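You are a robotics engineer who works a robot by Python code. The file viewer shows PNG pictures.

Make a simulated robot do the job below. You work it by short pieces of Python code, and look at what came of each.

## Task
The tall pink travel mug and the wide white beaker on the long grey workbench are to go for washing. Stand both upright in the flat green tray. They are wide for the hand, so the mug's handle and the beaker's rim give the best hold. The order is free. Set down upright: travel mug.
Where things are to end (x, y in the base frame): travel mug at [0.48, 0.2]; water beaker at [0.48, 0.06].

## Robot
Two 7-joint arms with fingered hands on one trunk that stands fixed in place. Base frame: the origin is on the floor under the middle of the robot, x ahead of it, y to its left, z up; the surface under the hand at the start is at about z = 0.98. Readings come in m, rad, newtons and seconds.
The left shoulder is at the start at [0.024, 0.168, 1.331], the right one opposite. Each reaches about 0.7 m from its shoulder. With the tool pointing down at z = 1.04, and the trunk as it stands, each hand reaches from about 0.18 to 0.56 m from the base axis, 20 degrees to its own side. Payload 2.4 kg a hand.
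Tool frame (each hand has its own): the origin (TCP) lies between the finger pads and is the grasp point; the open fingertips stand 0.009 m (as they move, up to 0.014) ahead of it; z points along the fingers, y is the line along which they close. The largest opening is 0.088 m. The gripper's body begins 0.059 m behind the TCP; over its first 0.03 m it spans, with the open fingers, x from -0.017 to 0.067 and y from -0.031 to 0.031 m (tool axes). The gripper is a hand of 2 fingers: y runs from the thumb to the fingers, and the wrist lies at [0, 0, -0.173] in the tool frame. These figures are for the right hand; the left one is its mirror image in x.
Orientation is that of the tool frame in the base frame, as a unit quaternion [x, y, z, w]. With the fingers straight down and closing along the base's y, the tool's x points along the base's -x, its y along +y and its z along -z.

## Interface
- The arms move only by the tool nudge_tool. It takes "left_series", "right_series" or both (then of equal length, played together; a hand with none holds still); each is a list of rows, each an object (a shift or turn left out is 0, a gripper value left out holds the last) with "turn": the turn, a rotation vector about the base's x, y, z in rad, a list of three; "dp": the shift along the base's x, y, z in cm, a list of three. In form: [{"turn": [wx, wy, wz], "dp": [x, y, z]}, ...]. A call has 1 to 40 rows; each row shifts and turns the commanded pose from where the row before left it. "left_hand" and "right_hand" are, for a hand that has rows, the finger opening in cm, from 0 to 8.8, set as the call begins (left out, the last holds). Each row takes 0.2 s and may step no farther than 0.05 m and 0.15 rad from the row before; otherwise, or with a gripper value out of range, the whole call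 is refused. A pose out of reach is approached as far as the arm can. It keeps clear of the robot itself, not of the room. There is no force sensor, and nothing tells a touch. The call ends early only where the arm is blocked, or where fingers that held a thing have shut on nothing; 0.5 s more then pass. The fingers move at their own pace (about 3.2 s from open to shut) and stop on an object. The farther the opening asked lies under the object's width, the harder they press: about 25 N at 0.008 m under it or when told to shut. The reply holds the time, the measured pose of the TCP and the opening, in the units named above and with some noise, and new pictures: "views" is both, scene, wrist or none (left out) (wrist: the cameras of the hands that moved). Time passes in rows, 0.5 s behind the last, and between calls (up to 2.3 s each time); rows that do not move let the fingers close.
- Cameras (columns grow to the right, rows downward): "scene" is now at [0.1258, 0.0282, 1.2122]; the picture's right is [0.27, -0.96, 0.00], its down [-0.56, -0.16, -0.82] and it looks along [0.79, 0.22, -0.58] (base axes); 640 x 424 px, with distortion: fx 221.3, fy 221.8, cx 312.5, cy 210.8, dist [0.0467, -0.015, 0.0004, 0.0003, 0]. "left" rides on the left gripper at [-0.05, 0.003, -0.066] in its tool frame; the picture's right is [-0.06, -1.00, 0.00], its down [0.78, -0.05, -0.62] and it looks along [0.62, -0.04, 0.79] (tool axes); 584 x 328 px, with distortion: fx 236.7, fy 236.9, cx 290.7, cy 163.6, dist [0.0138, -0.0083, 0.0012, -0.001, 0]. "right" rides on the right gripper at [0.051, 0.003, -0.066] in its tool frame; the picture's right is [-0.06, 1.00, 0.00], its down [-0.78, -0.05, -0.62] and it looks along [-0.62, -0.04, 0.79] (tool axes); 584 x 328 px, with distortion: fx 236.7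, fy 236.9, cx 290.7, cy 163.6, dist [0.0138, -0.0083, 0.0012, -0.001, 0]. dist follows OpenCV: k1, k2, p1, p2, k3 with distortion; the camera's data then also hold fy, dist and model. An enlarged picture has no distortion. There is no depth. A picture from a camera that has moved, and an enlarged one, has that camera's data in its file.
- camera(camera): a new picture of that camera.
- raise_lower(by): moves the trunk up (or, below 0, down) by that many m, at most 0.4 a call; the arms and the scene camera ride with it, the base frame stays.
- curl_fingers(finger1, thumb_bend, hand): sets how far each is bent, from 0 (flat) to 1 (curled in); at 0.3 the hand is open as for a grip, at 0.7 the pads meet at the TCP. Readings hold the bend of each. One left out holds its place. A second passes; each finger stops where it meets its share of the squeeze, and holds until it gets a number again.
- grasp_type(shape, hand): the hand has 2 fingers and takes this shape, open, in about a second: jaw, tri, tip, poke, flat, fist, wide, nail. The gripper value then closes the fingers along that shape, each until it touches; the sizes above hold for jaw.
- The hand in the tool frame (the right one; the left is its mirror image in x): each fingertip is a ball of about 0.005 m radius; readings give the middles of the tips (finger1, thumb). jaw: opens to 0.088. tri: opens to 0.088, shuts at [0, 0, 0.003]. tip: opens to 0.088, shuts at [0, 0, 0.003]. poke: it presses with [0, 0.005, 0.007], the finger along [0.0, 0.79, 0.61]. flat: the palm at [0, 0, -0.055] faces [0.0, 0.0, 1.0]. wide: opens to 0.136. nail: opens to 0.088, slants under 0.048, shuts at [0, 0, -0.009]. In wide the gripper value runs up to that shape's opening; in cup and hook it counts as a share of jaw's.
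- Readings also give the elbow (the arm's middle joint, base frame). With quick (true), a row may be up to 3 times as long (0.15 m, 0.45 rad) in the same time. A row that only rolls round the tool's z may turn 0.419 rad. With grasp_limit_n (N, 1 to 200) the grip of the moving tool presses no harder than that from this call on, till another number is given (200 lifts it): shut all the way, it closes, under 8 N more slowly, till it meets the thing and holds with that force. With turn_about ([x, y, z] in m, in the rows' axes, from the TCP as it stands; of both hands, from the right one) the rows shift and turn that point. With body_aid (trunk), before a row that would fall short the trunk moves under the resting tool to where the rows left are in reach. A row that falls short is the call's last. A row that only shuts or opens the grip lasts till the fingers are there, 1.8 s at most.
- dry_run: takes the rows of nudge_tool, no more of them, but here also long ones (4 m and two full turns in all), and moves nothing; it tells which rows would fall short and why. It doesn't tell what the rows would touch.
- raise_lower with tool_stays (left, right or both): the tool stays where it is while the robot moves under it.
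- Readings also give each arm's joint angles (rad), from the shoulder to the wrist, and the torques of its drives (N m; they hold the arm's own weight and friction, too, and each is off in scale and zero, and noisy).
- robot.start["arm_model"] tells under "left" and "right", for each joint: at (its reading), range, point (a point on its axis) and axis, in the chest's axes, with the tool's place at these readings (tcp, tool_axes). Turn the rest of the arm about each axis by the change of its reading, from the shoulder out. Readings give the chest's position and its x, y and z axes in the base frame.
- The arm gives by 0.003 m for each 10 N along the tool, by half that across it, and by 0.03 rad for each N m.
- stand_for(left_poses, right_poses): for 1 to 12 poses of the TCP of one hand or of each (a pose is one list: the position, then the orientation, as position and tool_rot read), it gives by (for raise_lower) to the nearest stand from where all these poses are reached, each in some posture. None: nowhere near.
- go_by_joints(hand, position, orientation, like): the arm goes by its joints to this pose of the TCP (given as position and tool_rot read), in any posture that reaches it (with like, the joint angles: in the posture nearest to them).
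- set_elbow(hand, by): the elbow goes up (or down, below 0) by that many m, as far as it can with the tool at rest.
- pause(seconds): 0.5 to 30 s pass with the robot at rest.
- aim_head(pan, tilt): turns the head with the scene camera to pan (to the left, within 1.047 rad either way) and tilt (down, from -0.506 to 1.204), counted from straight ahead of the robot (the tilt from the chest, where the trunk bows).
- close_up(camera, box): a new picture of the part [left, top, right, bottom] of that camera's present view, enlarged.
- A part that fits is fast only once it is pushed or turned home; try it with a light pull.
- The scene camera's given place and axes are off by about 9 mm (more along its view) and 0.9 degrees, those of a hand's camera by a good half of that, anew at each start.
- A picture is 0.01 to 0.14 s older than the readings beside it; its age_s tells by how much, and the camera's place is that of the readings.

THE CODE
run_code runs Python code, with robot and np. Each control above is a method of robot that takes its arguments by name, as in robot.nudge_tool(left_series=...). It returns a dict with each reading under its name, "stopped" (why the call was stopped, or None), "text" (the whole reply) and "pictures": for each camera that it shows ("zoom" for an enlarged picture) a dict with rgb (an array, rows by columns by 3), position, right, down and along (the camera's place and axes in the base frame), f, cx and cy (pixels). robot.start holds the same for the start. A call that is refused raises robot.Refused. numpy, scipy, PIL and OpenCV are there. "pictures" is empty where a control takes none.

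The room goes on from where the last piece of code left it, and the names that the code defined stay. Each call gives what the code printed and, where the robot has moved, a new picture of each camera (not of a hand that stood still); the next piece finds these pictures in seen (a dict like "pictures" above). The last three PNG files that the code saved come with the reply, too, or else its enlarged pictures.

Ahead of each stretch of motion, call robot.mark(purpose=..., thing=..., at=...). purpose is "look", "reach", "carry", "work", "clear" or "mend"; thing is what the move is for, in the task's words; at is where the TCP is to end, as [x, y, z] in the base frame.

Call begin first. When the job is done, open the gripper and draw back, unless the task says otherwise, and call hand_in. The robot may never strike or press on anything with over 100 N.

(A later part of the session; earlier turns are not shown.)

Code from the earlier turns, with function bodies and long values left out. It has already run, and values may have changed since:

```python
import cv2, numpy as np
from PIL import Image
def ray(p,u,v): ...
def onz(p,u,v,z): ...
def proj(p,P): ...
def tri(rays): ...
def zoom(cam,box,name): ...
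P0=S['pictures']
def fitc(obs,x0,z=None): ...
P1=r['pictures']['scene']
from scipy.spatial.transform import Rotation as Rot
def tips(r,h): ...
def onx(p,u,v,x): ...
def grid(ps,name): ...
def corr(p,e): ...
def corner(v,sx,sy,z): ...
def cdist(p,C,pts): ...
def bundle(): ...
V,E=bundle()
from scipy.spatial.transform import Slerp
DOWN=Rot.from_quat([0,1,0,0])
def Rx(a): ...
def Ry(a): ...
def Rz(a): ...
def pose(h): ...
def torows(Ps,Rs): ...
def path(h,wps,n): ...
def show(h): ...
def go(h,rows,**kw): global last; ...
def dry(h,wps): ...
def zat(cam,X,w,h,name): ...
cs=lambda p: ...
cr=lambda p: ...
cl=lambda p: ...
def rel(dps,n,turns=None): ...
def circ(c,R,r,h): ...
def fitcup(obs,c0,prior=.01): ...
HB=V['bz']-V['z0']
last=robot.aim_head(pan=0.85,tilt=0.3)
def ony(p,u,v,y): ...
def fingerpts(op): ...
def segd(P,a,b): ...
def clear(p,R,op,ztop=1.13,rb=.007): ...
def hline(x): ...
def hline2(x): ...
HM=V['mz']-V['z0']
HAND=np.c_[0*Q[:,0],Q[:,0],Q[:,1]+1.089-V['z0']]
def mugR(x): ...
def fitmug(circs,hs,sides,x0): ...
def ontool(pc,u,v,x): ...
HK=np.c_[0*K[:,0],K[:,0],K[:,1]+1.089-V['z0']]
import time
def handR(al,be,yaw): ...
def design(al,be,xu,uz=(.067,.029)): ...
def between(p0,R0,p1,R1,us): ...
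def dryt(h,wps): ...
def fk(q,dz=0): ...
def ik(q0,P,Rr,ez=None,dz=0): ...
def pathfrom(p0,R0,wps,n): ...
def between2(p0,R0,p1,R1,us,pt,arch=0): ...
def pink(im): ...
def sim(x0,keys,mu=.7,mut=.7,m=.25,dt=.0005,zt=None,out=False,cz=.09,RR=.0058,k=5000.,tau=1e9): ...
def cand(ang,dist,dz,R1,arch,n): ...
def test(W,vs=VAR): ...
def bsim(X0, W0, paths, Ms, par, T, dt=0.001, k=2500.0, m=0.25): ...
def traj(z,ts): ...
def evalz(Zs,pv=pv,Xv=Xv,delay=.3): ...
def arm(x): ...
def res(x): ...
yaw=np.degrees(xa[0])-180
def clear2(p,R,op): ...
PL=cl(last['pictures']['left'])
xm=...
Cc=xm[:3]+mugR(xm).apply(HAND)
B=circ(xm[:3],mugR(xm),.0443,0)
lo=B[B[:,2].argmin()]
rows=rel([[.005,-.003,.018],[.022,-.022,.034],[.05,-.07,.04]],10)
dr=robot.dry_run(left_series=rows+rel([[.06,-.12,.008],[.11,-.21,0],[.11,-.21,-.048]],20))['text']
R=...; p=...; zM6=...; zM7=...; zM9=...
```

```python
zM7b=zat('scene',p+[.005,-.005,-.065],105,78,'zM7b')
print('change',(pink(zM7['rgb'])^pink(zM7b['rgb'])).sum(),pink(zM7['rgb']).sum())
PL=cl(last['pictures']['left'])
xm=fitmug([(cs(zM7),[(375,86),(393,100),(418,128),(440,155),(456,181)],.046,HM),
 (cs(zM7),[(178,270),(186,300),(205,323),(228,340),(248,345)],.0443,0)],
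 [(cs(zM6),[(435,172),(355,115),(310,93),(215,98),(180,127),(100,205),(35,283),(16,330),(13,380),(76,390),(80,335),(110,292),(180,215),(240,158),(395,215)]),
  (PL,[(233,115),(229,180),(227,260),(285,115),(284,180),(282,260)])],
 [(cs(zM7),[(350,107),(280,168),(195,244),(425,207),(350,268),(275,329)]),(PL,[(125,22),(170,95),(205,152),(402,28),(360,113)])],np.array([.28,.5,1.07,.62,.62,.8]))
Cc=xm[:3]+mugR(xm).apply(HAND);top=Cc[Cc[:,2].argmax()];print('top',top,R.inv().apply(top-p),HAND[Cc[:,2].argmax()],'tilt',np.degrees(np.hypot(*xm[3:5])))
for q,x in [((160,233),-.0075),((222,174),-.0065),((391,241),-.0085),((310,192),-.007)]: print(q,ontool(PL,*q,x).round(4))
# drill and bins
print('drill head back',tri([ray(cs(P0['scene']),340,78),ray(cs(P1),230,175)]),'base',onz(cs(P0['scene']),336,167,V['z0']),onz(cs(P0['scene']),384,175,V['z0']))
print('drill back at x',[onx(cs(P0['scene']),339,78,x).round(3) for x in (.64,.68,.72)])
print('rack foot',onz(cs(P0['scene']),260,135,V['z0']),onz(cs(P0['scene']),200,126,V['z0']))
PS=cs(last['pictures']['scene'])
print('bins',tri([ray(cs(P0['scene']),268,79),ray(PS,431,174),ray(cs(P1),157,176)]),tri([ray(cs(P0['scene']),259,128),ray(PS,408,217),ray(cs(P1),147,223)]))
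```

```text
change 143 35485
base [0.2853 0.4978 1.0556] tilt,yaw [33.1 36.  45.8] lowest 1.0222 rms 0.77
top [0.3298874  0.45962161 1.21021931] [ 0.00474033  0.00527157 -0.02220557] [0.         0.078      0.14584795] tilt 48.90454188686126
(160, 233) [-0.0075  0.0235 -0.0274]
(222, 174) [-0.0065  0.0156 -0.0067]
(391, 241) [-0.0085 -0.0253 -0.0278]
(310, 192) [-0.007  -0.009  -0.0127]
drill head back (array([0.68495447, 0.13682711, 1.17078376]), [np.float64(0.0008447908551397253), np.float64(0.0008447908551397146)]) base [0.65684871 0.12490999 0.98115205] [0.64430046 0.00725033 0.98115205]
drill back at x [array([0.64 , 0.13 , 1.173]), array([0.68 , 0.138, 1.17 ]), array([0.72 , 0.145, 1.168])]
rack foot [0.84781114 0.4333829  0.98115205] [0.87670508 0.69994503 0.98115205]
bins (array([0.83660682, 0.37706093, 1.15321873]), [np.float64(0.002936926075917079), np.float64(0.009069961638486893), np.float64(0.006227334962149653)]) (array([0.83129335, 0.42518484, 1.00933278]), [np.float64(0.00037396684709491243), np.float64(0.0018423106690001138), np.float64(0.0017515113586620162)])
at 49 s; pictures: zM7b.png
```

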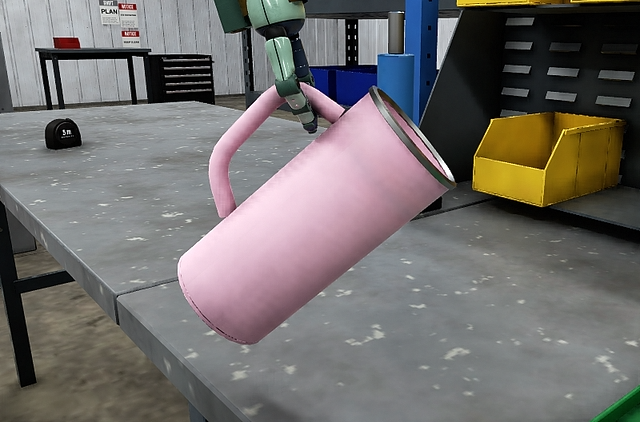

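```python
ring=np.array([[.019,-.058],[.0245,-.027],[.0156,-.007],[.0007,.0033],[.001,-.002],[-.011,-.012],[-.0253,-.028],[-.019,-.057],[.019,-.058]])
RP=np.vstack([np.linspace(ring[i],ring[i+1],max(2,int(np.linalg.norm(ring[i+1]-ring[i])/.003)),endpoint=False) for i in range(len(ring)-1)]);RP=np.c_[0*RP[:,0],RP]
for cz in (.075,.08,.085,.09): print(cz,sim(xm,[(p,R,0),(p,R,2)],mu=1,tau=.005,cz=cz,RR=.0058))
print('seen',xm[:3].round(3),np.degrees(np.arcsin(mugR(xm).apply([0,0,1])[:2])).round(1))
def bsim(X0,paths,Ms,par,T,dt=.001,k=2500.,m=.25,snaps=()):
    f=np.float32;N=len(X0);Rm_=np.array([mugR(x).as_matrix() for x in X0]);COM=np.c_[np.zeros(N),np.full(N,.004),par['cz']]
    c=X0[:,:3]+np.einsum('nij,nj->ni',Rm_,COM);w=np.zeros((N,3));v=np.zeros((N,3));Ii=1/(m*np.array([.0045,.0045,.0025]))
    A=HK[:5,1:].astype(f);B=(HK[1:6,1:]-HK[:5,1:]).astype(f);B[4]*=1.3;BB=(B*B).sum(1);n=len(RP);log=[];sn=[int(s/dt) for s in snaps]
    WK=(np.einsum('nkij,pj->nkpi',Ms,RP)+paths[:,:,None]);br=np.zeros((N,2*n+1,3));worst=np.zeros(N);RR=par['RR'][:,None]
    for st in range(int(T/dt)):
        t=st*dt/.1;i=min(int(t),WK.shape[1]-2);dW=WK[:,i+1]-WK[:,i];W=WK[:,i]+dW*min(t-i,1)
        L=(W-c[:,None])@Rm_+COM[:,None]
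        Dy=L[...,1,None].astype(f)-A[:,0];Dz=L[...,2,None].astype(f)-A[:,1];s=np.clip((Dy*B[:,0]+Dz*B[:,1])/BB,0,1);Dy-=s*B[:,0];Dz-=s*B[:,1];d2=Dy*Dy+Dz*Dz
        d1=np.sqrt(d2.min(2)+L[...,0]**2);rr=np.hypot(L[...,0],L[...,1])
        ax=Rm_[:,:,2];base=c-np.einsum('nij,nj->ni',Rm_,COM);dn=ax*ax[:,2:3]-[0,0,1];low=base+.0443*dn/np.sqrt((dn*dn).sum(1)+.0004)[:,None]
        if st in sn: log.append((low.copy(),Rm_.copy()))
        pen=np.concatenate([RR+.0066-d1,RR+.0445-rr,(par['zt']-low[:,2])[:,None]],1);a=pen>0;I,J=np.nonzero(a);Jp=J%n
        nl=L[I,Jp].copy();j=d2[I,Jp].argmin(1);h=J<n;nl[h,1]=Dy[I,Jp,j][h];nl[h,2]=Dz[I,Jp,j][h];nl[~h,2]=0;nl/=-np.linalg.norm(nl,axis=1)[:,None]
        na=np.einsum('nij,nj->ni',Rm_[I],nl);X=W[I,Jp]+na*RR[I];Vo=dW[I,Jp]/.1*(t-i<1);tb=J==2*n;na[tb]=[0,0,1];X[tb]=low[I[tb]];Vo[tb]=0
        r_=X-c[I];vr=v[I]+np.cross(w[I],r_)-Vo;vn=(vr*na).sum(1);fn=np.maximum(np.minimum(k*pen[a],2.5+st*dt*30)-3*vn,0)
        b=br[I,J]*np.where(tb,1,1-dt/par['tau'][I])[:,None]+vr*dt;b-=na*(b*na).sum(1)[:,None];b*=np.minimum(1,np.where(tb,par['mut'][I],par['mu'][I])*fn/k/(np.linalg.norm(b,axis=1)+1e-12))[:,None]
        br[:]=0;br[I,J]=b;ff=na*fn[:,None]-k*b;F=np.array([0,0,-9.81*m])-(3 if st*dt<.8 else .1)*v;Tq=-(.015 if st*dt<.8 else .001)*w;np.add.at(F,I,ff);np.add.at(Tq,I,np.cross(r_,ff))
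        v+=F/m*dt;w+=np.einsum('nij,nj->ni',Rm_,Ii*np.einsum('nji,nj->ni',Rm_,Tq))*dt;c+=v*dt;Rm_=Rot.from_rotvec(w*dt).as_matrix()@Rm_;worst=np.maximum(worst,1-Rm_[:,2,2])
    return base,Rm_,np.degrees(np.arccos(1-worst)),log
# canonical frame: lean toward +x, hook point at (0,0,1.2)
hk=np.array([0,0,-.013]);hw=p+R.apply(hk);Rl=Rz(-yaw)
x0=np.r_[np.array([0,0,1.2])+Rl.apply(xm[:3]-hw),0,np.radians(49),np.pi/2]
rng=np.random.default_rng(2);NV=24
pv=dict(cz=rng.uniform(.078,.088,NV),RR=rng.uniform(.0052,.0064,NV),tau=np.exp(rng.uniform(np.log(.008),np.log(.04),NV)),mu=np.ones(NV),mut=np.tile([.3,.5,.8],NV//3),zt=np.zeros(NV))
pv['tau'][1::4]=1e9;pv['mu'][1::4]=.2;pv['tau'][2::4]=1e9;pv['mu'][2::4]=.5
for lean in (15,30):
    Rh=Ry(-lean)*DOWN
    b,M,wo,log=bsim(np.tile(x0,(NV,1)),np.tile([0,0,1.2]-Rh.apply(hk),(NV,2,1)),np.tile(Rh.as_matrix(),(NV,2,1,1)),pv,1.,snaps=(.99,))
    print(lean,'low',log[0][0].mean(0).round(4),log[0][0].std(0).round(4),'tilt',np.degrees(np.arccos(M[:,2,2])).round(0),'yaw',np.degrees(np.arctan2(M[:,1,2],M[:,0,2])).round(0))
B=circ(xm[:3],mugR(xm),.0443,0);print('seen low rel hook',Rl.apply(B[B[:,2].argmin()]-hw).round(4))
```

```text
0.075 [0.304 0.487 1.045] ax [ 29. -30.] yaw 44 worst 49
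0.08 [0.298 0.492 1.048] ax [ 31. -32.] yaw 44 worst 49
0.085 [0.292 0.498 1.052] ax [ 33. -34.] yaw 44 worst 51
0.09 [0.288 0.503 1.055] ax [ 34. -35.] yaw 44 worst 53
seen [0.285 0.498 1.056] [ 33.7 -30.7]
15 low [-0.0217  0.0045  1.0133] [0.004  0.0009 0.0006] tilt [45. 45. 46. 43. 45. 47. 43. 42. 44. 46. 45. 44. 45. 46. 44. 47. 49. 46.
 44. 44. 44. 45. 46. 46.] yaw [-1.  1.  1. -1. -0.  1.  1. -0. -1.  1.  1. -1. -1.  1.  1. -1. -1.  1.
  1. -1. -1.  1.  1. -0.]
30 low [-0.0217  0.0045  1.0145] [0.0053 0.001  0.0009] tilt [44. 49. 47. 44. 44. 50. 43. 44. 45. 50. 46. 44. 46. 50. 46. 46. 51. 50.
 46. 44. 45. 48. 47. 45.] yaw [-1. -1.  1. -1. -2. -1.  1. -0. -1. -0.  1. -1. -1. -0.  0. -1. -1. -0.
  0. -1. -1. -1.  1. -1.]
seen low rel hook [-0.0364  0.0022 -0.1803]
at 49 s; pictures: none, as the robot has not moved
```

```python
pv['cz']=rng.uniform(.086,.094,NV);Rh=Ry(-28)*DOWN
b,M,wo,log=bsim(np.tile(x0,(NV,1)),np.tile([0,0,1.2]-Rh.apply(hk),(NV,2,1)),np.tile(Rh.as_matrix(),(NV,2,1,1)),pv,1.,snaps=(.99,))
low0=log[0][0];print(low0.mean(0),np.degrees(np.arccos(M[:,2,2])).round(0))
Xs=np.array([np.r_[b[i],(Rot.from_matrix(M[i])*Rz(-90)).as_rotvec()[:2],np.pi/2] for i in range(NV)])
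tube=b+M@np.array([0,.078,.146]);T0=np.array([0,0,1.2])-Rh.apply(hk);print('tube in tool',Rh.inv().apply(tube.mean(0)-T0))
vec=tube.mean(0)-low0.mean(0);rho=np.hypot(vec[0],vec[2]);g0=-np.arctan2(vec[0],vec[2]);print(rho,np.degrees(g0))
def arc(u,slack,g0,rho,gap,g1=np.radians(41)):
    g=np.linspace(g0,g1,200);sl=slack*np.clip((g-g0)/np.radians(3),0,1)*.5+slack*.5
    P=np.c_[-(rho-sl)*np.sin(g),0*g,(rho-sl)*np.cos(g)];P=np.vstack([[-rho*np.sin(g0),0,rho*np.cos(g0)+gap],P]);P-=P[0]
    s=np.r_[0,np.cumsum(np.linalg.norm(np.diff(P,axis=0),axis=1))];s/=s[-1]
    return np.stack([np.interp(u,s,P[:,i]) for i in range(3)],1)
cands=[(sl,T,he) for sl in (0,.002,.005,.009) for T in (2.,3.) for he in (0,5,-5)]
ts=np.arange(0,4.3,.1);paths=[]
for sl,T,he in cands:
    u=(1-np.cos(np.pi*np.clip((ts-.8)/T,0,1)))/2;paths.append(T0+Rz(he).apply(arc(u,sl,g0,rho,.012)))
par={k:np.tile(v,len(cands)) for k,v in pv.items()};par['zt'][:]=low0[:,2].mean()-.012
t0=time.time();b,M,wo,_=bsim(np.tile(Xs,(len(cands),1)),np.repeat(paths,NV,0),np.tile(Rh.as_matrix(),(NV*len(cands),len(ts),1,1)),par,4.2);print(time.time()-t0)
tilt=np.degrees(np.arccos(np.clip(M[:,2,2],-1,1))).reshape(-1,NV);b=(b-low0.mean(0)+[.0443,0,0]).reshape(-1,NV,3)
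for c_,t_,b_ in zip(cands,tilt,b): print(c_,[int((t_[i::3]<8).sum()) for i in range(3)],np.median(t_).round(1),np.median(b_,0).round(3))
```

```text
[-0.03155624  0.00450171  1.01595398] [50. 53. 48. 49. 49. 52. 48. 49. 47. 52. 50. 50. 47. 52. 47. 51. 50. 51.
 51. 48. 48. 51. 48. 46.]
tube in tool [-0.00178329  0.00498211 -0.01618472]
0.19034255776519884 -9.567171695825643
32.93019771575928
(0, 2.0, 0) [3, 3, 7] 2.5 [-0.004  0.001 -0.011]
(0, 2.0, 5) [3, 3, 7] 2.4 [-0.004 -0.005 -0.011]
(0, 2.0, -5) [3, 3, 7] 2.3 [-0.003  0.007 -0.011]
(0, 3.0, 0) [3, 3, 7] 2.4 [-0.005  0.001 -0.011]
(0, 3.0, 5) [3, 3, 7] 2.4 [-0.005 -0.004 -0.011]
(0, 3.0, -5) [3, 3, 7] 2.4 [-0.003  0.004 -0.011]
(0.002, 2.0, 0) [7, 7, 8] 0.5 [-0.002  0.    -0.013]
(0.002, 2.0, 5) [7, 7, 8] 0.4 [-0.002 -0.009 -0.013]
(0.002, 2.0, -5) [7, 7, 8] 0.5 [-0.001  0.008 -0.013]
(0.002, 3.0, 0) [6, 7, 7] 0.6 [-0.002  0.001 -0.013]
(0.002, 3.0, 5) [6, 7, 7] 0.4 [-0.002 -0.004 -0.013]
(0.002, 3.0, -5) [6, 7, 7] 0.5 [-0.002  0.005 -0.013]
(0.005, 2.0, 0) [8, 8, 8] 0.2 [-0.002 -0.001 -0.013]
(0.005, 2.0, 5) [8, 8, 8] 0.3 [ 0.001 -0.009 -0.013]
(0.005, 2.0, -5) [8, 8, 8] 0.3 [-0.001  0.007 -0.013]
(0.005, 3.0, 0) [8, 8, 8] 0.4 [-0.003  0.001 -0.013]
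(0.005, 3.0, 5) [7, 8, 8] 0.4 [-0.001 -0.005 -0.013]
(0.005, 3.0, -5) [8, 8, 8] 0.4 [-0.002  0.007 -0.013]
(0.009, 2.0, 0) [7, 8, 8] 0.1 [-0.004 -0.    -0.013]
(0.009, 2.0, 5) [7, 8, 8] 0.2 [-0.002 -0.007 -0.013]
(0.009, 2.0, -5) [8, 8, 8] 0.2 [-0.002  0.005 -0.013]
(0.009, 3.0, 0) [7, 8, 8] 0.3 [-0.004  0.001 -0.013]
(0.009, 3.0, 5) [5, 8, 8] 0.5 [ 0.001 -0.008 -0.013]
(0.009, 3.0, -5) [6, 8, 8] 0.4 [-0.     0.006 -0.013]
at 49 s; pictures: none, as the robot has not moved
```

```python
hd=12;e=np.array([np.cos(np.radians(hd)),np.sin(np.radians(hd)),0]);RH=Rz(hd)*Ry(-28)*DOWN
Ct=np.array([.48,.2,.9845])+.046*e
TA=Ct+Rz(hd).apply([.0364,-.002,.179+.015])-RH.apply(hk);print(TA)
Sl=Slerp([0,1],Rot.concatenate([R,RH]))
wps=[((p+TA)/2*[1,1,0]+[0.005,.005,1.195],Sl(.62)),(TA+[-.012,.012,.018],RH),(TA,RH)]
rows=path('left',wps,20)
A_=TA+Rz(hd).apply(arc((1-np.cos(np.linspace(0,np.pi,12)))/2,.005,g0,rho,.015))
dr=robot.dry_run(left_series=rows+torows(A_,[RH]*len(A_))+rel([[-.03,0,.04],[-.07,.08,.11]],8))['text'];print(dr,max(np.linalg.norm(w['turn']) for w in rows))
pp_,Rr=p.copy(),R;mn=[]
for w in rows:
    pp_=pp_+np.array(w['dp'])/100;Rr=Rot.from_rotvec(w['turn'])*Rr;y_=Rr.apply([0,1,0]);h_=np.array([y_[1],-y_[0],0])
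    S_=pp_+np.outer(np.linspace(-.08,.115,20),h_)
    mn.append([np.linalg.norm(S_[:,:2]-[.478,.06],axis=1).min()-.058-.046,np.linalg.norm(S_[:,:2]-[.68,.13],axis=1).min()-.046-.02])
print(np.min(mn,0))
if dr.startswith('every') and np.min(mn)>.025:
    robot.mark(purpose="carry",thing="travel mug",at=A_[-1].tolist())
    go('left',rows+[{'dp':[0,0,0]}],views='both');p,R=pose('left')
    zM7=zat('scene',p+[0,0,-.075],90,70,'zM7')
```

```text
[0.56698495 0.21644454 1.16702168]
every row is in reach
left fingertips at the last pose, as now bent (base frame): [[0.348, 0.265, 1.212], [0.346, 0.263, 1.217]] 0.09890369529157526
[0.03622298 0.04206939]
stopped None t 53.4
position [0.5659, 0.2166, 1.1694]
tool_rot [-0.102, 0.965, 0.025, 0.239]
gripper_width 0.0013
bend [0.73, 0.69]
fingertips [[0.0, 0.0007, 0.0033], [0.0004, -0.0008, -0.0021]]
joint angles [1.819, 0.585, -2.087, 1.206, -1.637, 0.949, -0.66]
joint torques [12.18, -0.23, 3.3, -1.29, -0.3, -0.24, -0.08]
elbow [0.261, 0.2984, 1.3764]
at 53 s; pictures: scene, left, zM7.png
```

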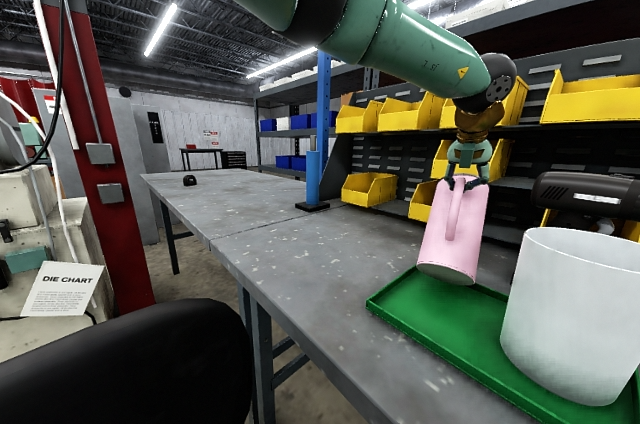

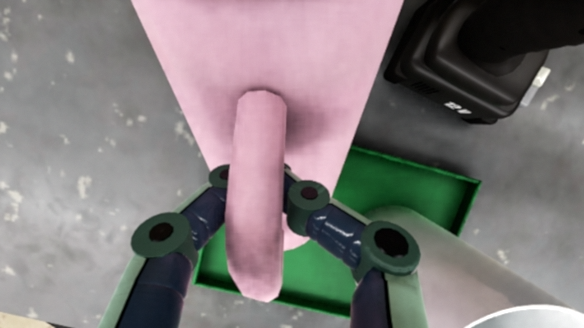

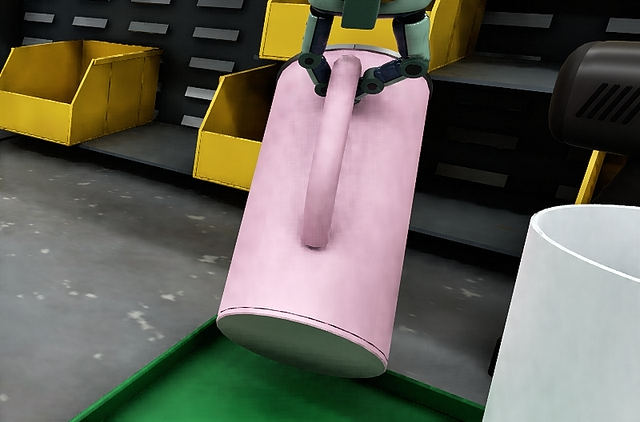

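```python
PL=cl(last['pictures']['left'])
xm=fitmug([(cs(zM7),[(335,45),(360,44),(385,48),(280,66),(433,88)],.046,HM),
 (cs(zM7),[(217,322),(228,338),(260,356),(300,370),(340,377),(370,378),(387,368),(375,352),(340,333),(300,320),(260,313),(230,313)],.0440,0)],
 [(cs(zM7),[(333,70),(320,130),(309,180),(303,235),(328,235),(337,180),(348,130),(360,70),(347,55)]),
  (PL,[(237,105),(229,170),(226,240),(286,110),(284,180),(283,260),(265,302)])],
 [(cs(zM7),[(270,110),(245,210),(224,295),(425,120),(408,235),(392,340)]),(PL,[(137,12),(170,85),(203,158),(398,14),(366,100),(338,180)])],np.array([.495,.2,1.035,-.18,.85,np.radians(102)]))
a=mugR(xm).apply([0,0,1]);B=circ(xm[:3],mugR(xm),.0443,0);lo=B[B[:,2].argmin()];tb=xm[:3]+mugR(xm).apply([0,.078,.146])
print('tilt',np.degrees(np.arccos(a[2])),'heading',np.degrees(np.arctan2(a[1],a[0])),'low',lo.round(4),'tube',tb.round(4),R.inv().apply(tb-p).round(4))
print('tray corner pred',proj(cs(zM7),corner(V,1,1,'tz')))
im=zM7['rgb'].copy()
for q in proj(cs(zM7),np.vstack([(xm[:3]+mugR(xm).apply(HAND))[::8],B[::6],np.linspace(corner(V,1,1,'tz'),corner(V,1,-1,'tz'),40),np.linspace(corner(V,1,1,'tz'),corner(V,-1,1,'tz'),30)])): cv2.circle(im,(int(q[0]),int(q[1])),1,(255,255,0),-1)
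Image.fromarray(im).save('o.png')
```

```text
base [0.5082 0.202  1.0282] tilt,yaw [-11.7  44.  102.5] lowest 0.9966 rms 0.51
tilt 45.52445890038407 heading 14.889987525130321 low [0.5382 0.2097 0.9966] tube [0.5552 0.2179 1.1861] [ 0.0012  0.0035 -0.0195]
tray corner pred [[228.50539145 309.01469763]]
at 53 s; pictures: o.png
```

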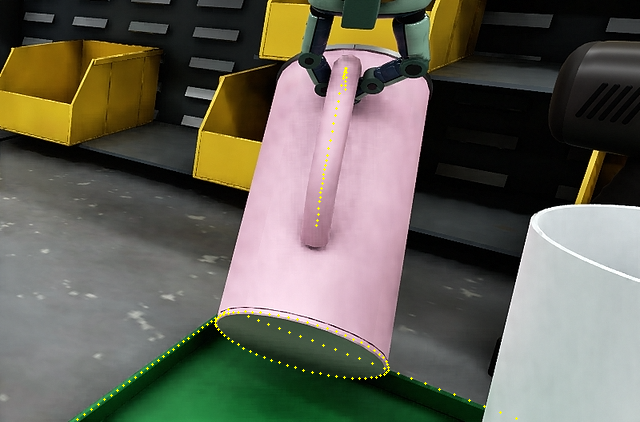

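```python
last=robot.pause(seconds=1.1);show('left')
zM7b=zat('scene',p+[0,0,-.075],90,70,'zM7b');pl=robot.camera(camera='left')['pictures']['left']
print((pink(pl['rgb'])^pink(PL['rgb'])).sum())
```

```text
stopped None t 54.5
position [0.5682, 0.2148, 1.1684]
tool_rot [-0.102, 0.965, 0.026, 0.24]
gripper_width 0.0013
bend [0.73, 0.69]
fingertips [[0.0, 0.0007, 0.0033], [0.0004, -0.0008, -0.0021]]
joint angles [1.817, 0.583, -2.087, 1.201, -1.637, 0.948, -0.661]
joint torques [11.94, -0.59, 3.29, -1.08, -0.28, -0.24, -0.01]
elbow [0.261, 0.2984, 1.3764]
2108
at 54 s; pictures: scene, zM7b.png
```

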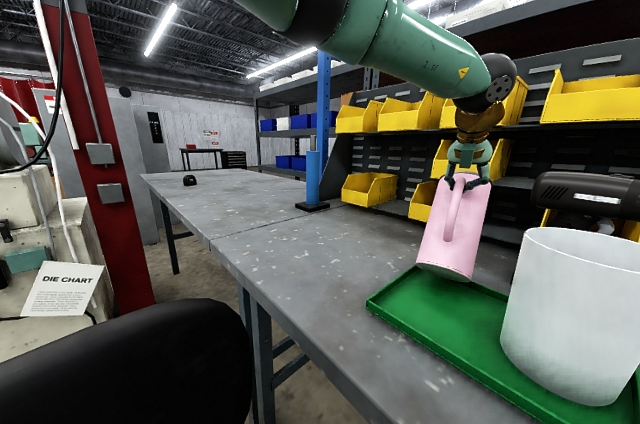

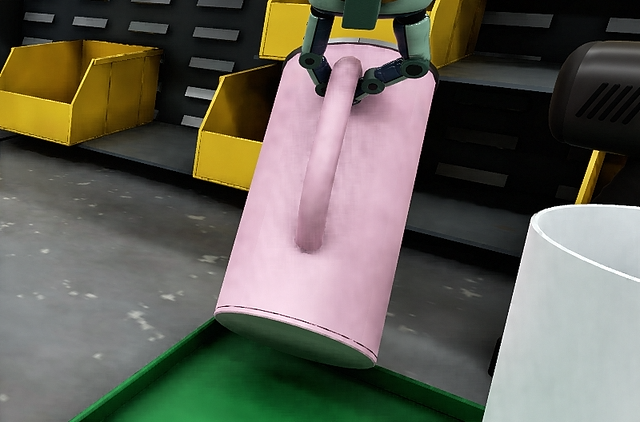

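```python
p,R=pose('left')
xm2=fitmug([(cs(zM7b),[(335,39),(360,38),(385,42),(286,58),(439,80)],.046,HM),
 (cs(zM7b),[(214,318),(226,331),(260,348),(300,361),(335,368),(360,369),(376,364),(365,349),(335,333),(300,321),(260,313),(230,312)],.0440,0)],
 [(cs(zM7b),[(333,72),(317,130),(303,185),(296,238),(322,240),(332,185),(346,130),(361,72),(349,57)])],
 [(cs(zM7b),[(273,110),(245,210),(222,295),(428,120),(405,235),(383,335)])],xm)
a2=mugR(xm2).apply([0,0,1]);B=circ(xm2[:3],mugR(xm2),.0443,0);lo2=B[B[:,2].argmin()];tb2=xm2[:3]+mugR(xm2).apply([0,.078,.146])
print('tilt',np.degrees(np.arccos(a2[2])),'heading',np.degrees(np.arctan2(a2[1],a2[0])),'low',lo2.round(4),'tube',tb2.round(4),R.inv().apply(tb2-p).round(4))
Image.fromarray(pl['rgb']).save('l.png')
```

```text
base [0.5185 0.2083 1.0248] tilt,yaw [ -8.8  40.6 101.4] lowest 0.9954 rms 0.98
tilt 41.51969180758414 heading 12.197133151841253 low [0.5509 0.2154 0.9954] tube [0.5558 0.2175 1.1858] [ 0.0021  0.0053 -0.0208]
at 54 s; pictures: l.png
```

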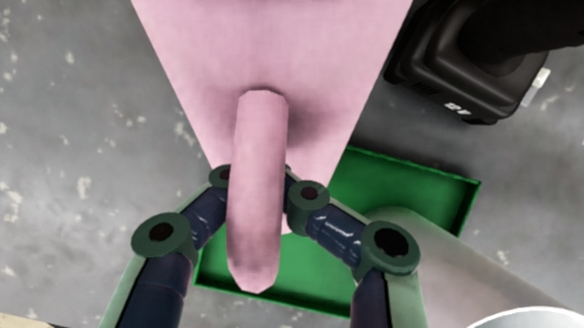

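```python
hd=13;e=np.array([np.cos(np.radians(hd)),np.sin(np.radians(hd)),0]);Ct=np.array([.48,.2,.9845])+.0443*e
tin=np.array([.0015,.0045,-.020]);tb0=p+R.apply(tin);print(tb0)
def land(u,slack,lead,gend):
    g=np.linspace(-np.arcsin(lead/rho),np.radians(gend),100);sl=slack*(.6+.4*np.clip((g-g[0])/np.radians(3),0,1))
    P=Ct-np.outer((rho-sl)*np.sin(g),e)+np.outer((rho-sl)*np.cos(g),[0,0,1]);P=np.vstack([tb0,P])-tb0
    s=np.r_[0,np.cumsum(np.linalg.norm(np.diff(P,axis=0),axis=1))];s/=s[-1]
    return np.stack([np.interp(u,s,P[:,i]) for i in range(3)],1)
import inspect
NV=36;rng=np.random.default_rng(5)
pv=dict(cz=rng.uniform(.077,.088,NV),RR=rng.uniform(.0055,.0068,NV),tau=np.exp(rng.uniform(np.log(.008),np.log(.04),NV)),mu=np.ones(NV),mut=np.tile([.3,.5,.8],NV//3),zt=.9845+rng.normal(0,.0012,NV))
pv['tau'][1::4]=1e9;pv['mu'][1::4]=.2;pv['tau'][2::4]=1e9;pv['mu'][2::4]=.5
Xs=[]
for i in range(NV):
    th_=np.radians(rng.uniform(39,50));h_=np.radians(hd+rng.normal(0,2.5));x=np.array([0,0,0,-th_*np.sin(h_),th_*np.cos(h_),np.radians(102)])
    x[:3]=tb0-mugR(x).apply([0,.078,.146]);Xs.append(x)
Tm=tb0-R.apply([-.0012,.005,-.0165])
cands=[(sl,lead,T) for sl in (.004,.006,.008) for lead in (.012,.02) for T in (1.6,2.4)]
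ts=np.arange(0,3.3,.1);paths=[Tm+land((1-np.cos(np.pi*np.clip(ts/T,0,1)))/2,sl,lead,26) for sl,lead,T in cands]
b,M,wo,log=bsim(np.tile(Xs,(len(cands),1)),np.repeat(paths,NV,0),np.tile(R.as_matrix(),(NV*len(cands),len(ts),1,1)),{k:np.tile(v,len(cands)) for k,v in pv.items()},3.2,snaps=(3.15,))
tilt=np.degrees(np.arccos(np.clip(M[:,2,2],-1,1))).reshape(-1,NV);L_=(log[0][0]-Ct).reshape(-1,NV,3)
for c_,t_,b_ in zip(cands,tilt,L_): print(c_,[int((t_[i::3]<25).sum()) for i in range(3)],np.percentile(t_,[0,50,100]).round(0),np.median(b_,0).round(3),b_.std(0).round(3))
```

```text
[0.55680312 0.21694069 1.18537141]
(0.004, 0.012, 1.6) [12, 12, 12] [ 5.  7. 11.] [ 0.005  0.001 -0.   ] [0.003 0.002 0.001]
(0.004, 0.012, 2.4) [12, 12, 12] [ 5.  8. 14.] [ 0.003  0.001 -0.   ] [0.005 0.002 0.001]
(0.004, 0.02, 1.6) [12, 12, 12] [5. 7. 9.] [ 0.005  0.    -0.   ] [0.002 0.002 0.001]
(0.004, 0.02, 2.4) [12, 12, 12] [ 5.  7. 11.] [ 0.005  0.001 -0.   ] [0.004 0.002 0.001]
(0.006, 0.012, 1.6) [12, 12, 12] [ 4.  6. 11.] [ 0.008  0.002 -0.   ] [0.004 0.002 0.001]
(0.006, 0.012, 2.4) [12, 12, 12] [ 4.  7. 13.] [ 0.004  0.002 -0.   ] [0.005 0.002 0.001]
(0.006, 0.02, 1.6) [12, 12, 12] [4. 6. 9.] [ 0.008  0.002 -0.   ] [0.003 0.002 0.001]
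(0.006, 0.02, 2.4) [12, 12, 12] [ 4.  6. 10.] [ 0.008  0.002 -0.   ] [0.004 0.002 0.001]
(0.008, 0.012, 1.6) [12, 12, 12] [ 3.  5. 11.] [ 0.009  0.002 -0.   ] [0.004 0.002 0.001]
(0.008, 0.012, 2.4) [12, 12, 12] [ 3.  7. 13.] [ 0.004  0.003 -0.   ] [0.005 0.003 0.001]
(0.008, 0.02, 1.6) [12, 12, 12] [3. 5. 9.] [ 0.01   0.003 -0.   ] [0.004 0.002 0.001]
(0.008, 0.02, 2.4) [12, 12, 12] [ 3.  5. 11.] [ 0.007  0.003 -0.   ] [0.005 0.003 0.001]
at 54 s; pictures: none, as the robot has not moved
```

```python
Ct=Ct-.004*e
A_=land((1-np.cos(np.linspace(0,np.pi,11)))/2,.005,.02,26);rows=torows(A_,[R]*len(A_))
dr=robot.dry_run(left_series=rows)['text'];print(dr,(p+A_[-1]).round(4))
if dr.startswith('every'):
    robot.mark(purpose="carry",thing="travel mug",at=(p+A_[-1]).tolist())
    go('left',rows,views='both');p,R=pose('left')
    zM7=zat('scene',[.48,.2,1.09],100,78,'zM7')
```

```text
every row is in reach
left fingertips at the last pose, as now bent (base frame): [[0.451, 0.191, 1.131], [0.449, 0.189, 1.135]] [0.4515 0.1886 1.1341]
stopped None t 57.5
position [0.4503, 0.1882, 1.1359]
tool_rot [-0.102, 0.965, 0.026, 0.24]
gripper_width 0.0
bend [0.72, 0.7]
fingertips [[0.0, 0.0007, 0.0033], [-0.0001, -0.0004, -0.0012]]
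joint angles [1.885, 0.824, -2.169, 1.902, -2.03, 1.035, -0.11]
joint torques [8.33, -0.67, 3.02, -0.41, -0.27, -0.07, -0.03]
elbow [0.2197, 0.3535, 1.379]
at 58 s; pictures: scene, left, zM7.png
```

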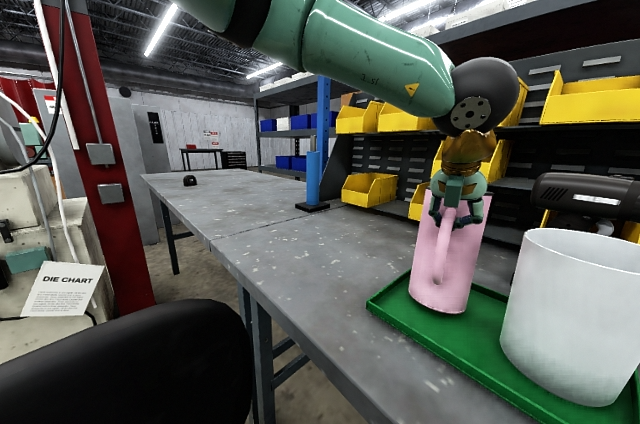

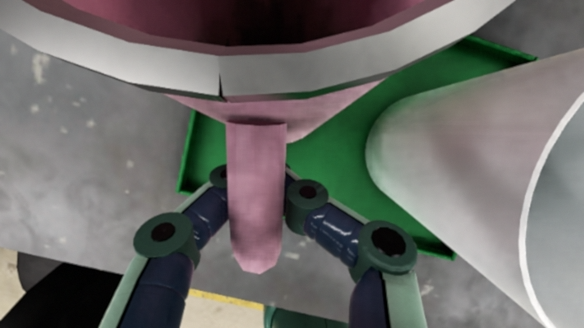

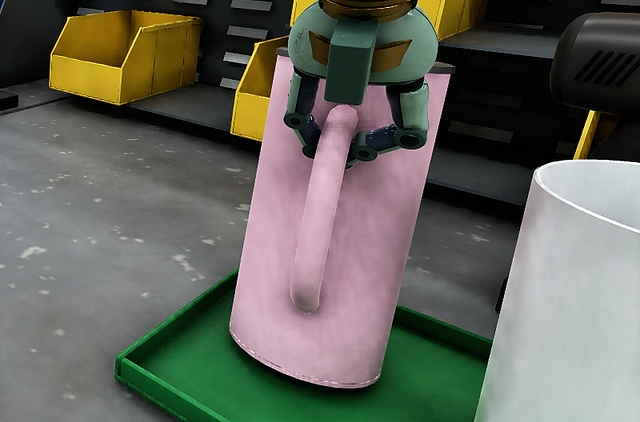

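```python
PL=cl(last['pictures']['left'])
xm=fitmug([(cs(zM7),[(278,48),(456,67)],.046,HM),
 (cs(zM7),[(231,335),(245,352),(275,371),(310,383),(345,389),(370,387)],.0443,0),
 (PL,[(0,30),(60,57),(135,81),(220,98),(310,93),(385,74),(455,41),(505,8)],.046,HM-.001)],
 [(cs(zM7),[(327,120),(313,170),(300,230),(290,290),(321,292),(331,230),(345,170),(357,120),(305,313)]),
  (PL,[(226,135),(227,190),(231,245),(286,135),(285,190),(281,245),(257,274)])],
 [(cs(zM7),[(271,90),(252,200),(234,310),(442,105),(417,220),(388,350)])],np.array([.48,.2,.99,0,.15,np.radians(102)]))
a=mugR(xm).apply([0,0,1]);B=circ(xm[:3],mugR(xm),.0443,0);lo=B[B[:,2].argmin()];up=lo[:2]-.0443*a[:2]/np.linalg.norm(a[:2])
print('tilt',np.degrees(np.arccos(a[2])),'heading',np.degrees(np.arctan2(a[1],a[0])),'low',lo.round(4),'upright at',up.round(4),'TCP in mug',mugR(xm).inv().apply(p-xm[:3]).round(4),'cam in mug',mugR(xm).inv().apply(PL['position']-xm[:3]).round(4))
```

```text
base [0.4894 0.2023 0.99  ] tilt,yaw [ -1.9   7.2 102.8] lowest 0.9843 rms 0.57
tilt 7.456068703545311 heading 14.633449019461905 low [0.5318 0.2135 0.9843] upright at [0.489  0.2023] TCP in mug [-0.0056  0.0598  0.1393] cam in mug [-0.0068  0.0513  0.2149]
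at 58 s; pictures: none, as the robot has not moved
```

```python
xf=np.array([.48,.2,.9845,0,0,xm[5]]);sh=np.r_[[.48,.2]-up,0]
c1=xm[:3]+mugR(xm).apply([0,.078,.146])+sh;c2=xf[:3]+mugR(xf).apply([0,.078,.146])
wps=[(c1-R.apply(tin),R),(c2-R.apply(tin),R),(c2-R.apply(tin)+[0,0,-.005],R)]
print(p,[w[0].round(4) for w in wps])
rows=path('left',wps,8);Pp=p+np.vstack([[0,0,0],np.cumsum([w['dp'] for w in rows],0)/100])
o_=R.apply(tin-np.array([-.0012,.005,-.0165]))
for v in [dict(mu=1,tau=.01,mut=.4),dict(mu=1,tau=.01,mut=.8),dict(mu=.2,mut=.6),dict(mu=.5,mut=1.)]:
    print(sim(xm,[(q+o_,R,.2) for q in Pp]+[(Pp[-1]+o_,R,.5)],zt=.9845,cz=.082,**v))
```

```text
[0.4503 0.1882 1.1359] [array([0.4347, 0.1855, 1.128 ]), array([0.4153, 0.1806, 1.1135]), array([0.4153, 0.1806, 1.1085])]
[0.48  0.201 0.985] ax [-0. -0.] yaw 104 worst 9
[0.48  0.201 0.985] ax [-0. -0.] yaw 103 worst 9
[0.477 0.2   0.984] ax [-0. -0.] yaw 103 worst 9
[0.479 0.202 0.984] ax [-0. -0.] yaw 104 worst 9
at 58 s; pictures: none, as the robot has not moved
```

```python
dr=robot.dry_run(left_series=rows)['text'];print(dr)
if dr.startswith('every'):
    robot.mark(purpose="carry",thing="travel mug",at=wps[-1][0].tolist())
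    go('left',rows+[{'dp':[0,0,0]}],views='both');p,R=pose('left')
    zM7=zat('scene',[.48,.2,1.09],100,78,'zM7')
```

```text
every row is in reach
left fingertips at the last pose, as now bent (base frame): [[0.416, 0.183, 1.104], [0.415, 0.182, 1.107]]
stopped None t 59.8
position [0.4159, 0.1834, 1.1049]
tool_rot [-0.102, 0.965, 0.026, 0.24]
gripper_width 0.0
bend [0.72, 0.71]
fingertips [[0.0002, 0.0019, 0.0043], [0.0007, -0.0007, -0.0001]]
joint angles [1.78, 0.873, -2.147, 2.039, -2.199, 1.089, 0.033]
joint torques [7.39, -1.18, 2.56, 0.21, -0.06, -0.04, -0.01]
elbow [0.2138, 0.3597, 1.3601]
at 60 s; pictures: scene, left, zM7.png
```

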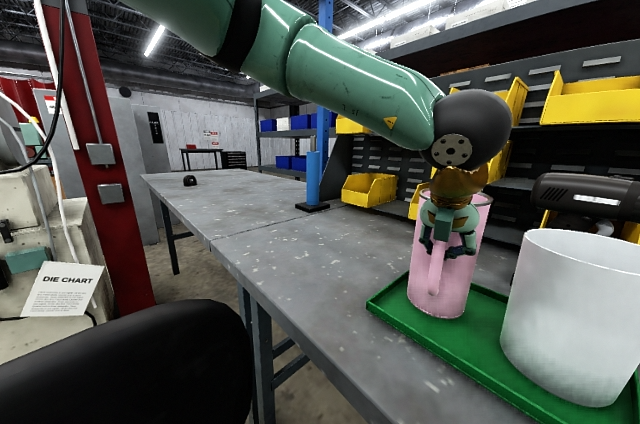

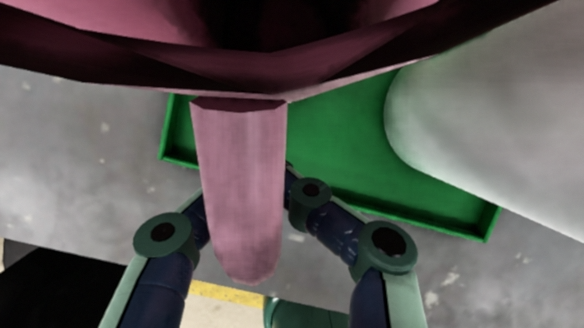

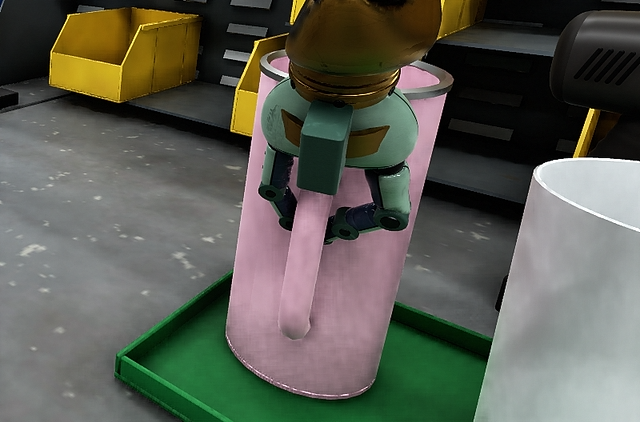

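```python
PL=cl(last['pictures']['left'])
xm=fitmug([(cs(zM7),[(260,60),(270,50),(284,46),(453,80),(440,68),(420,60),(440,88),(415,92),(272,70)],.046,HM),
 (cs(zM7),[(226,338),(236,359),(260,379),(295,394),(330,400),(360,395)],.0443,0)],
 [(cs(zM7),[(295,210),(287,260),(279,315),(310,320),(318,270),(328,215),(294,339)]),
  (PL,[(194,130),(202,190),(211,250),(286,130),(284,190),(282,250),(250,284)])],
 [(cs(zM7),[(257,105),(242,200),(228,310),(441,115),(415,220),(382,358)])],xf)
a=mugR(xm).apply([0,0,1])
print('tilt',np.degrees(np.arccos(a[2])),'TCP in mug',mugR(xm).inv().apply(p-xm[:3]).round(4),'cam in mug',mugR(xm).inv().apply(PL['position']-xm[:3]).round(4))
Cc=xm[:3]+mugR(xm).apply(HAND);print(R.inv().apply(Cc[40:140:20]-p).round(4))
```

```text
base [0.4868 0.2042 0.9885] tilt,yaw [  0.8  -3.3 103. ] lowest 0.9859 rms 0.63
tilt 3.352802940810667 TCP in mug [-0.0043  0.0668  0.1205] cam in mug [-0.0063  0.0436  0.1952]
[[-0.014   0.0043 -0.0306]
 [-0.007   0.0042 -0.0291]
 [-0.0003  0.0041 -0.0277]
 [ 0.0047  0.004  -0.0234]
 [ 0.0095  0.004  -0.0194]]
at 60 s; pictures: none, as the robot has not moved
```

```python
print('base flat',fitc([(cs(zM7),[(226,338),(236,359),(260,379),(295,394),(330,400),(360,395)])],[.48,.2,.044],.9845),'rim flat',fitc([(cs(zM7),[(260,60),(270,50),(284,46),(453,80),(440,68),(420,60),(440,88),(415,92),(272,70)])],[.48,.2,.046],.9845+HM))
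pr=robot.camera(camera='right')['pictures']['right'];Image.fromarray(pr['rgb']).save('r.png')
zM8=zat('scene',[.48,.2,1.0],45,28,'zM8');zM9=zat('scene',[.47,.2,1.17],50,30,'zM9')
for x in (xm,np.array([.479,.2015,.9845,0,0,xm[5]]),np.array([.484,.203,.9845,0,0,xm[5]])): print(proj(PL,x[:3]+mugR(x).apply([[0,.0445,.1655],[.0066,.0445,.159],[0,.09,.135],[0,.09,.085]])).round(0))
```

```text
base flat (array([0.4864, 0.2044, 0.0424]), np.float64(0.23)) rim flat (array([0.4972, 0.2082, 0.0512]), np.float64(2.75))
[[233. 111.]
 [197. 108.]
 [257. 269.]
 [269. 201.]]
[[241. 101.]
 [205. 102.]
 [260. 274.]
 [270. 209.]]
[[238.  56.]
 [201.  66.]
 [259. 257.]
 [270. 199.]]
at 60 s; pictures: r.png, zM8.png, zM9.png
```

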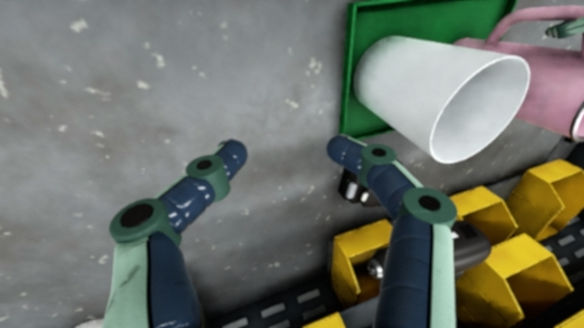

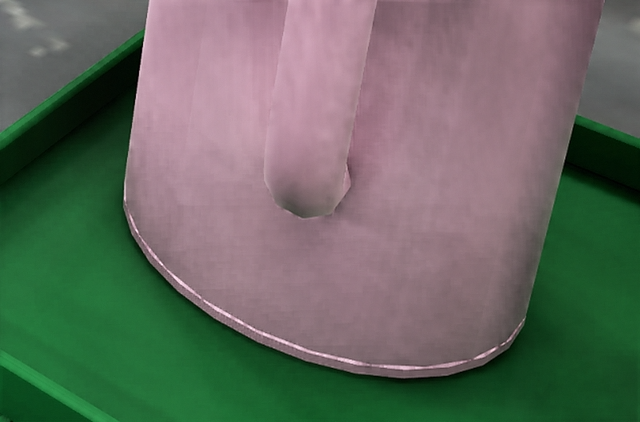

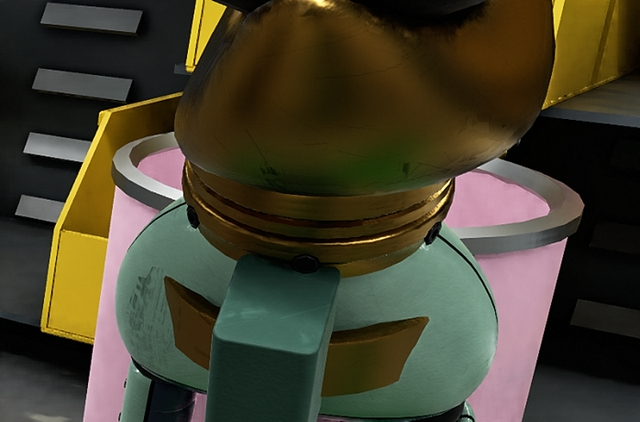

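```python
rows=[{'dp':[.03,.03,.15]},{'dp':[.06,.06,.25]},{'dp':[.05,.06,.2]},{'dp':[.03,.06,.2]},{'dp':[0,.05,.2]},{'dp':[0,.04,.25]},{'dp':[0,0,.35]}]+rel([[-.002,0,.015],[-.02,-.003,.06],[-.045,.03,.10],[-.09,.13,.13]],13)[1:]
dr=robot.dry_run(left_series=rows)['text'];print(dr)
if dr.startswith('every'):
    robot.mark(purpose="clear",thing="travel mug",at=(p+np.sum([w['dp'] for w in rows],0)/100).tolist())
    go('left',rows,left_hand=4.6,views='both')
    zM7=zat('scene',[.48,.2,1.08],100,78,'zM7')
    zB7=zat('scene',[.48,.06,1.06],100,115,'zB7')
    zR7=zoom('right',[335,0,584,175],'zR7')
```

```text
every row is in reach
left fingertips at the last pose, as now bent (base frame): [[0.329, 0.318, 1.245], [0.327, 0.314, 1.249]]
stopped None t 64.2
position [0.3263, 0.3166, 1.2514]
tool_rot [-0.102, 0.965, 0.026, 0.24]
gripper_width 0.0459
bend [0.49, 0.49]
fingertips [[0.0, 0.0269, 0.0032], [0.0002, -0.0284, 0.0036]]
joint angles [2.206, 1.602, -1.922, 2.302, -1.791, 1.482, -0.663]
joint torques [3.54, -4.4, 2.62, -0.07, -0.16, -0.11, 0.01]
elbow [0.0439, 0.439, 1.3374]
zR7 {'position': array([ 0.3515, -0.1869,  1.2913]), 'right': array([0.0655, 0.945 , 0.3204]), 'down': array([ 0.7847, -0.2471,  0.5685]), 'along': array([ 0.6165,  0.2141, -0.7577]), 'f': 437.0, 'cx': 33.1, 'cy': 306.2, 'age_s': 0.031, 'rgb': (327, 584, 3)}
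at 64 s; pictures: scene, left, zM7.png, zB7.png, zR7.png
```

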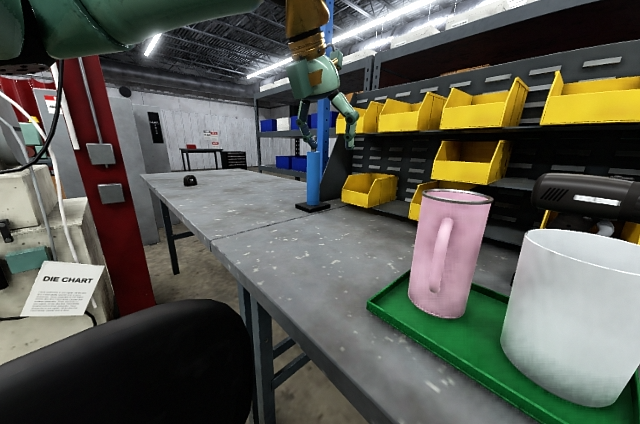

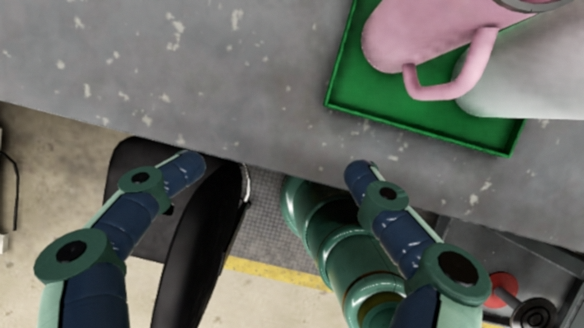

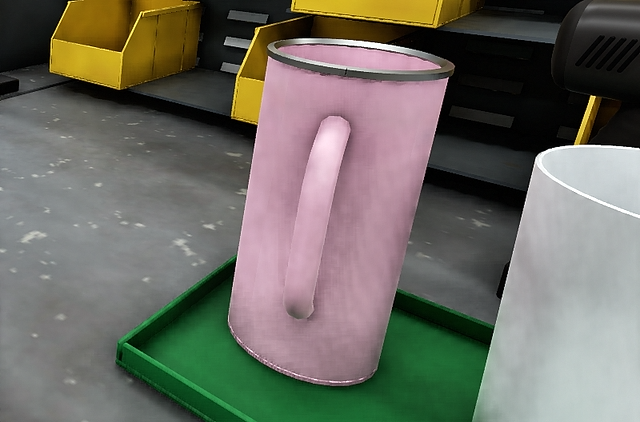

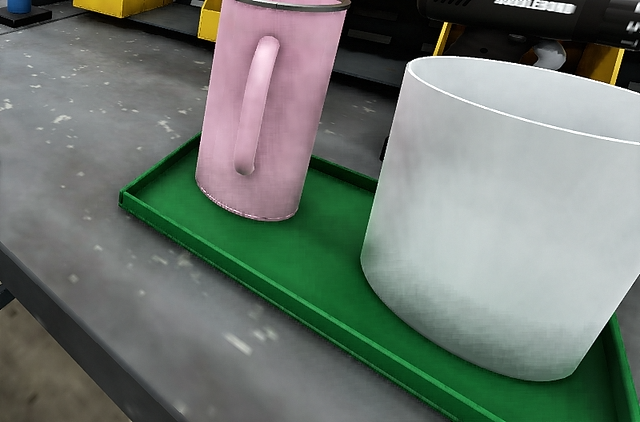

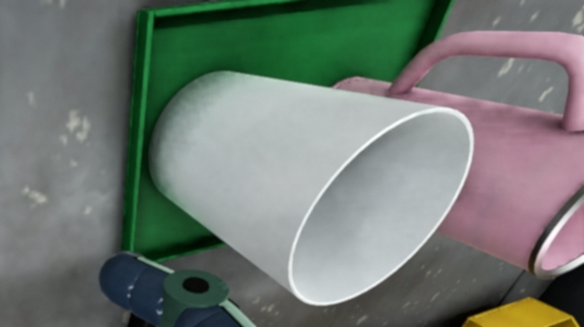

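```python
PL=cl(last['pictures']['left'])
x=fitcup([(cs(zM7),[(268,47),(282,40),(320,38),(365,41),(410,49),(440,58),(455,68),(435,72),(395,73),(345,69),(300,60)],.046,HM),
 (cs(zM7),[(229,326),(240,346),(265,365),(300,380),(335,386),(362,383)],.0443,0),(PL,[(367,22),(361,40),(366,59),(380,71),(395,73)],.0443,0.001)],np.array([.48,.2,.9845]),.02)
x=fitcup([(cr(zR7),[(289,272),(298,230),(330,178),(375,136),(415,112),(445,107),(468,118),(474,145),(462,190),(425,245),(380,283),(335,303),(303,302)],V['br'],HB),
 (cs(zB7),[(361,262),(375,292),(420,330),(470,360),(520,377),(555,381)],.0525,0),(cs(zB7),[(406,66),(420,57),(470,56),(540,68),(610,84),(440,93),(520,121),(600,138)],V['br'],HB)],np.array([.48,.06,.9845]),.02)
print('tray corners',onz(PL,325,104,V['tz']).round(3),onz(PL,510,157,V['tz']).round(3),'were',corner(V,-1,1,'tz').round(3),corner(V,-1,-1,'tz').round(3))
```

```text
base [0.4892 0.2024 0.9855] tilt deg [-0.37  0.14] rms 0.66
base [0.4792 0.0597 0.9858] tilt deg [-0.25 -0.65] rms 0.55
tray corners [0.382 0.269 0.998] [ 0.382 -0.01   0.998] were [0.381 0.268 0.998] [ 0.382 -0.007  0.998]
at 64 s; pictures: none, as the robot has not moved
```

Request:
hand_in()

```text
Handed in.
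```

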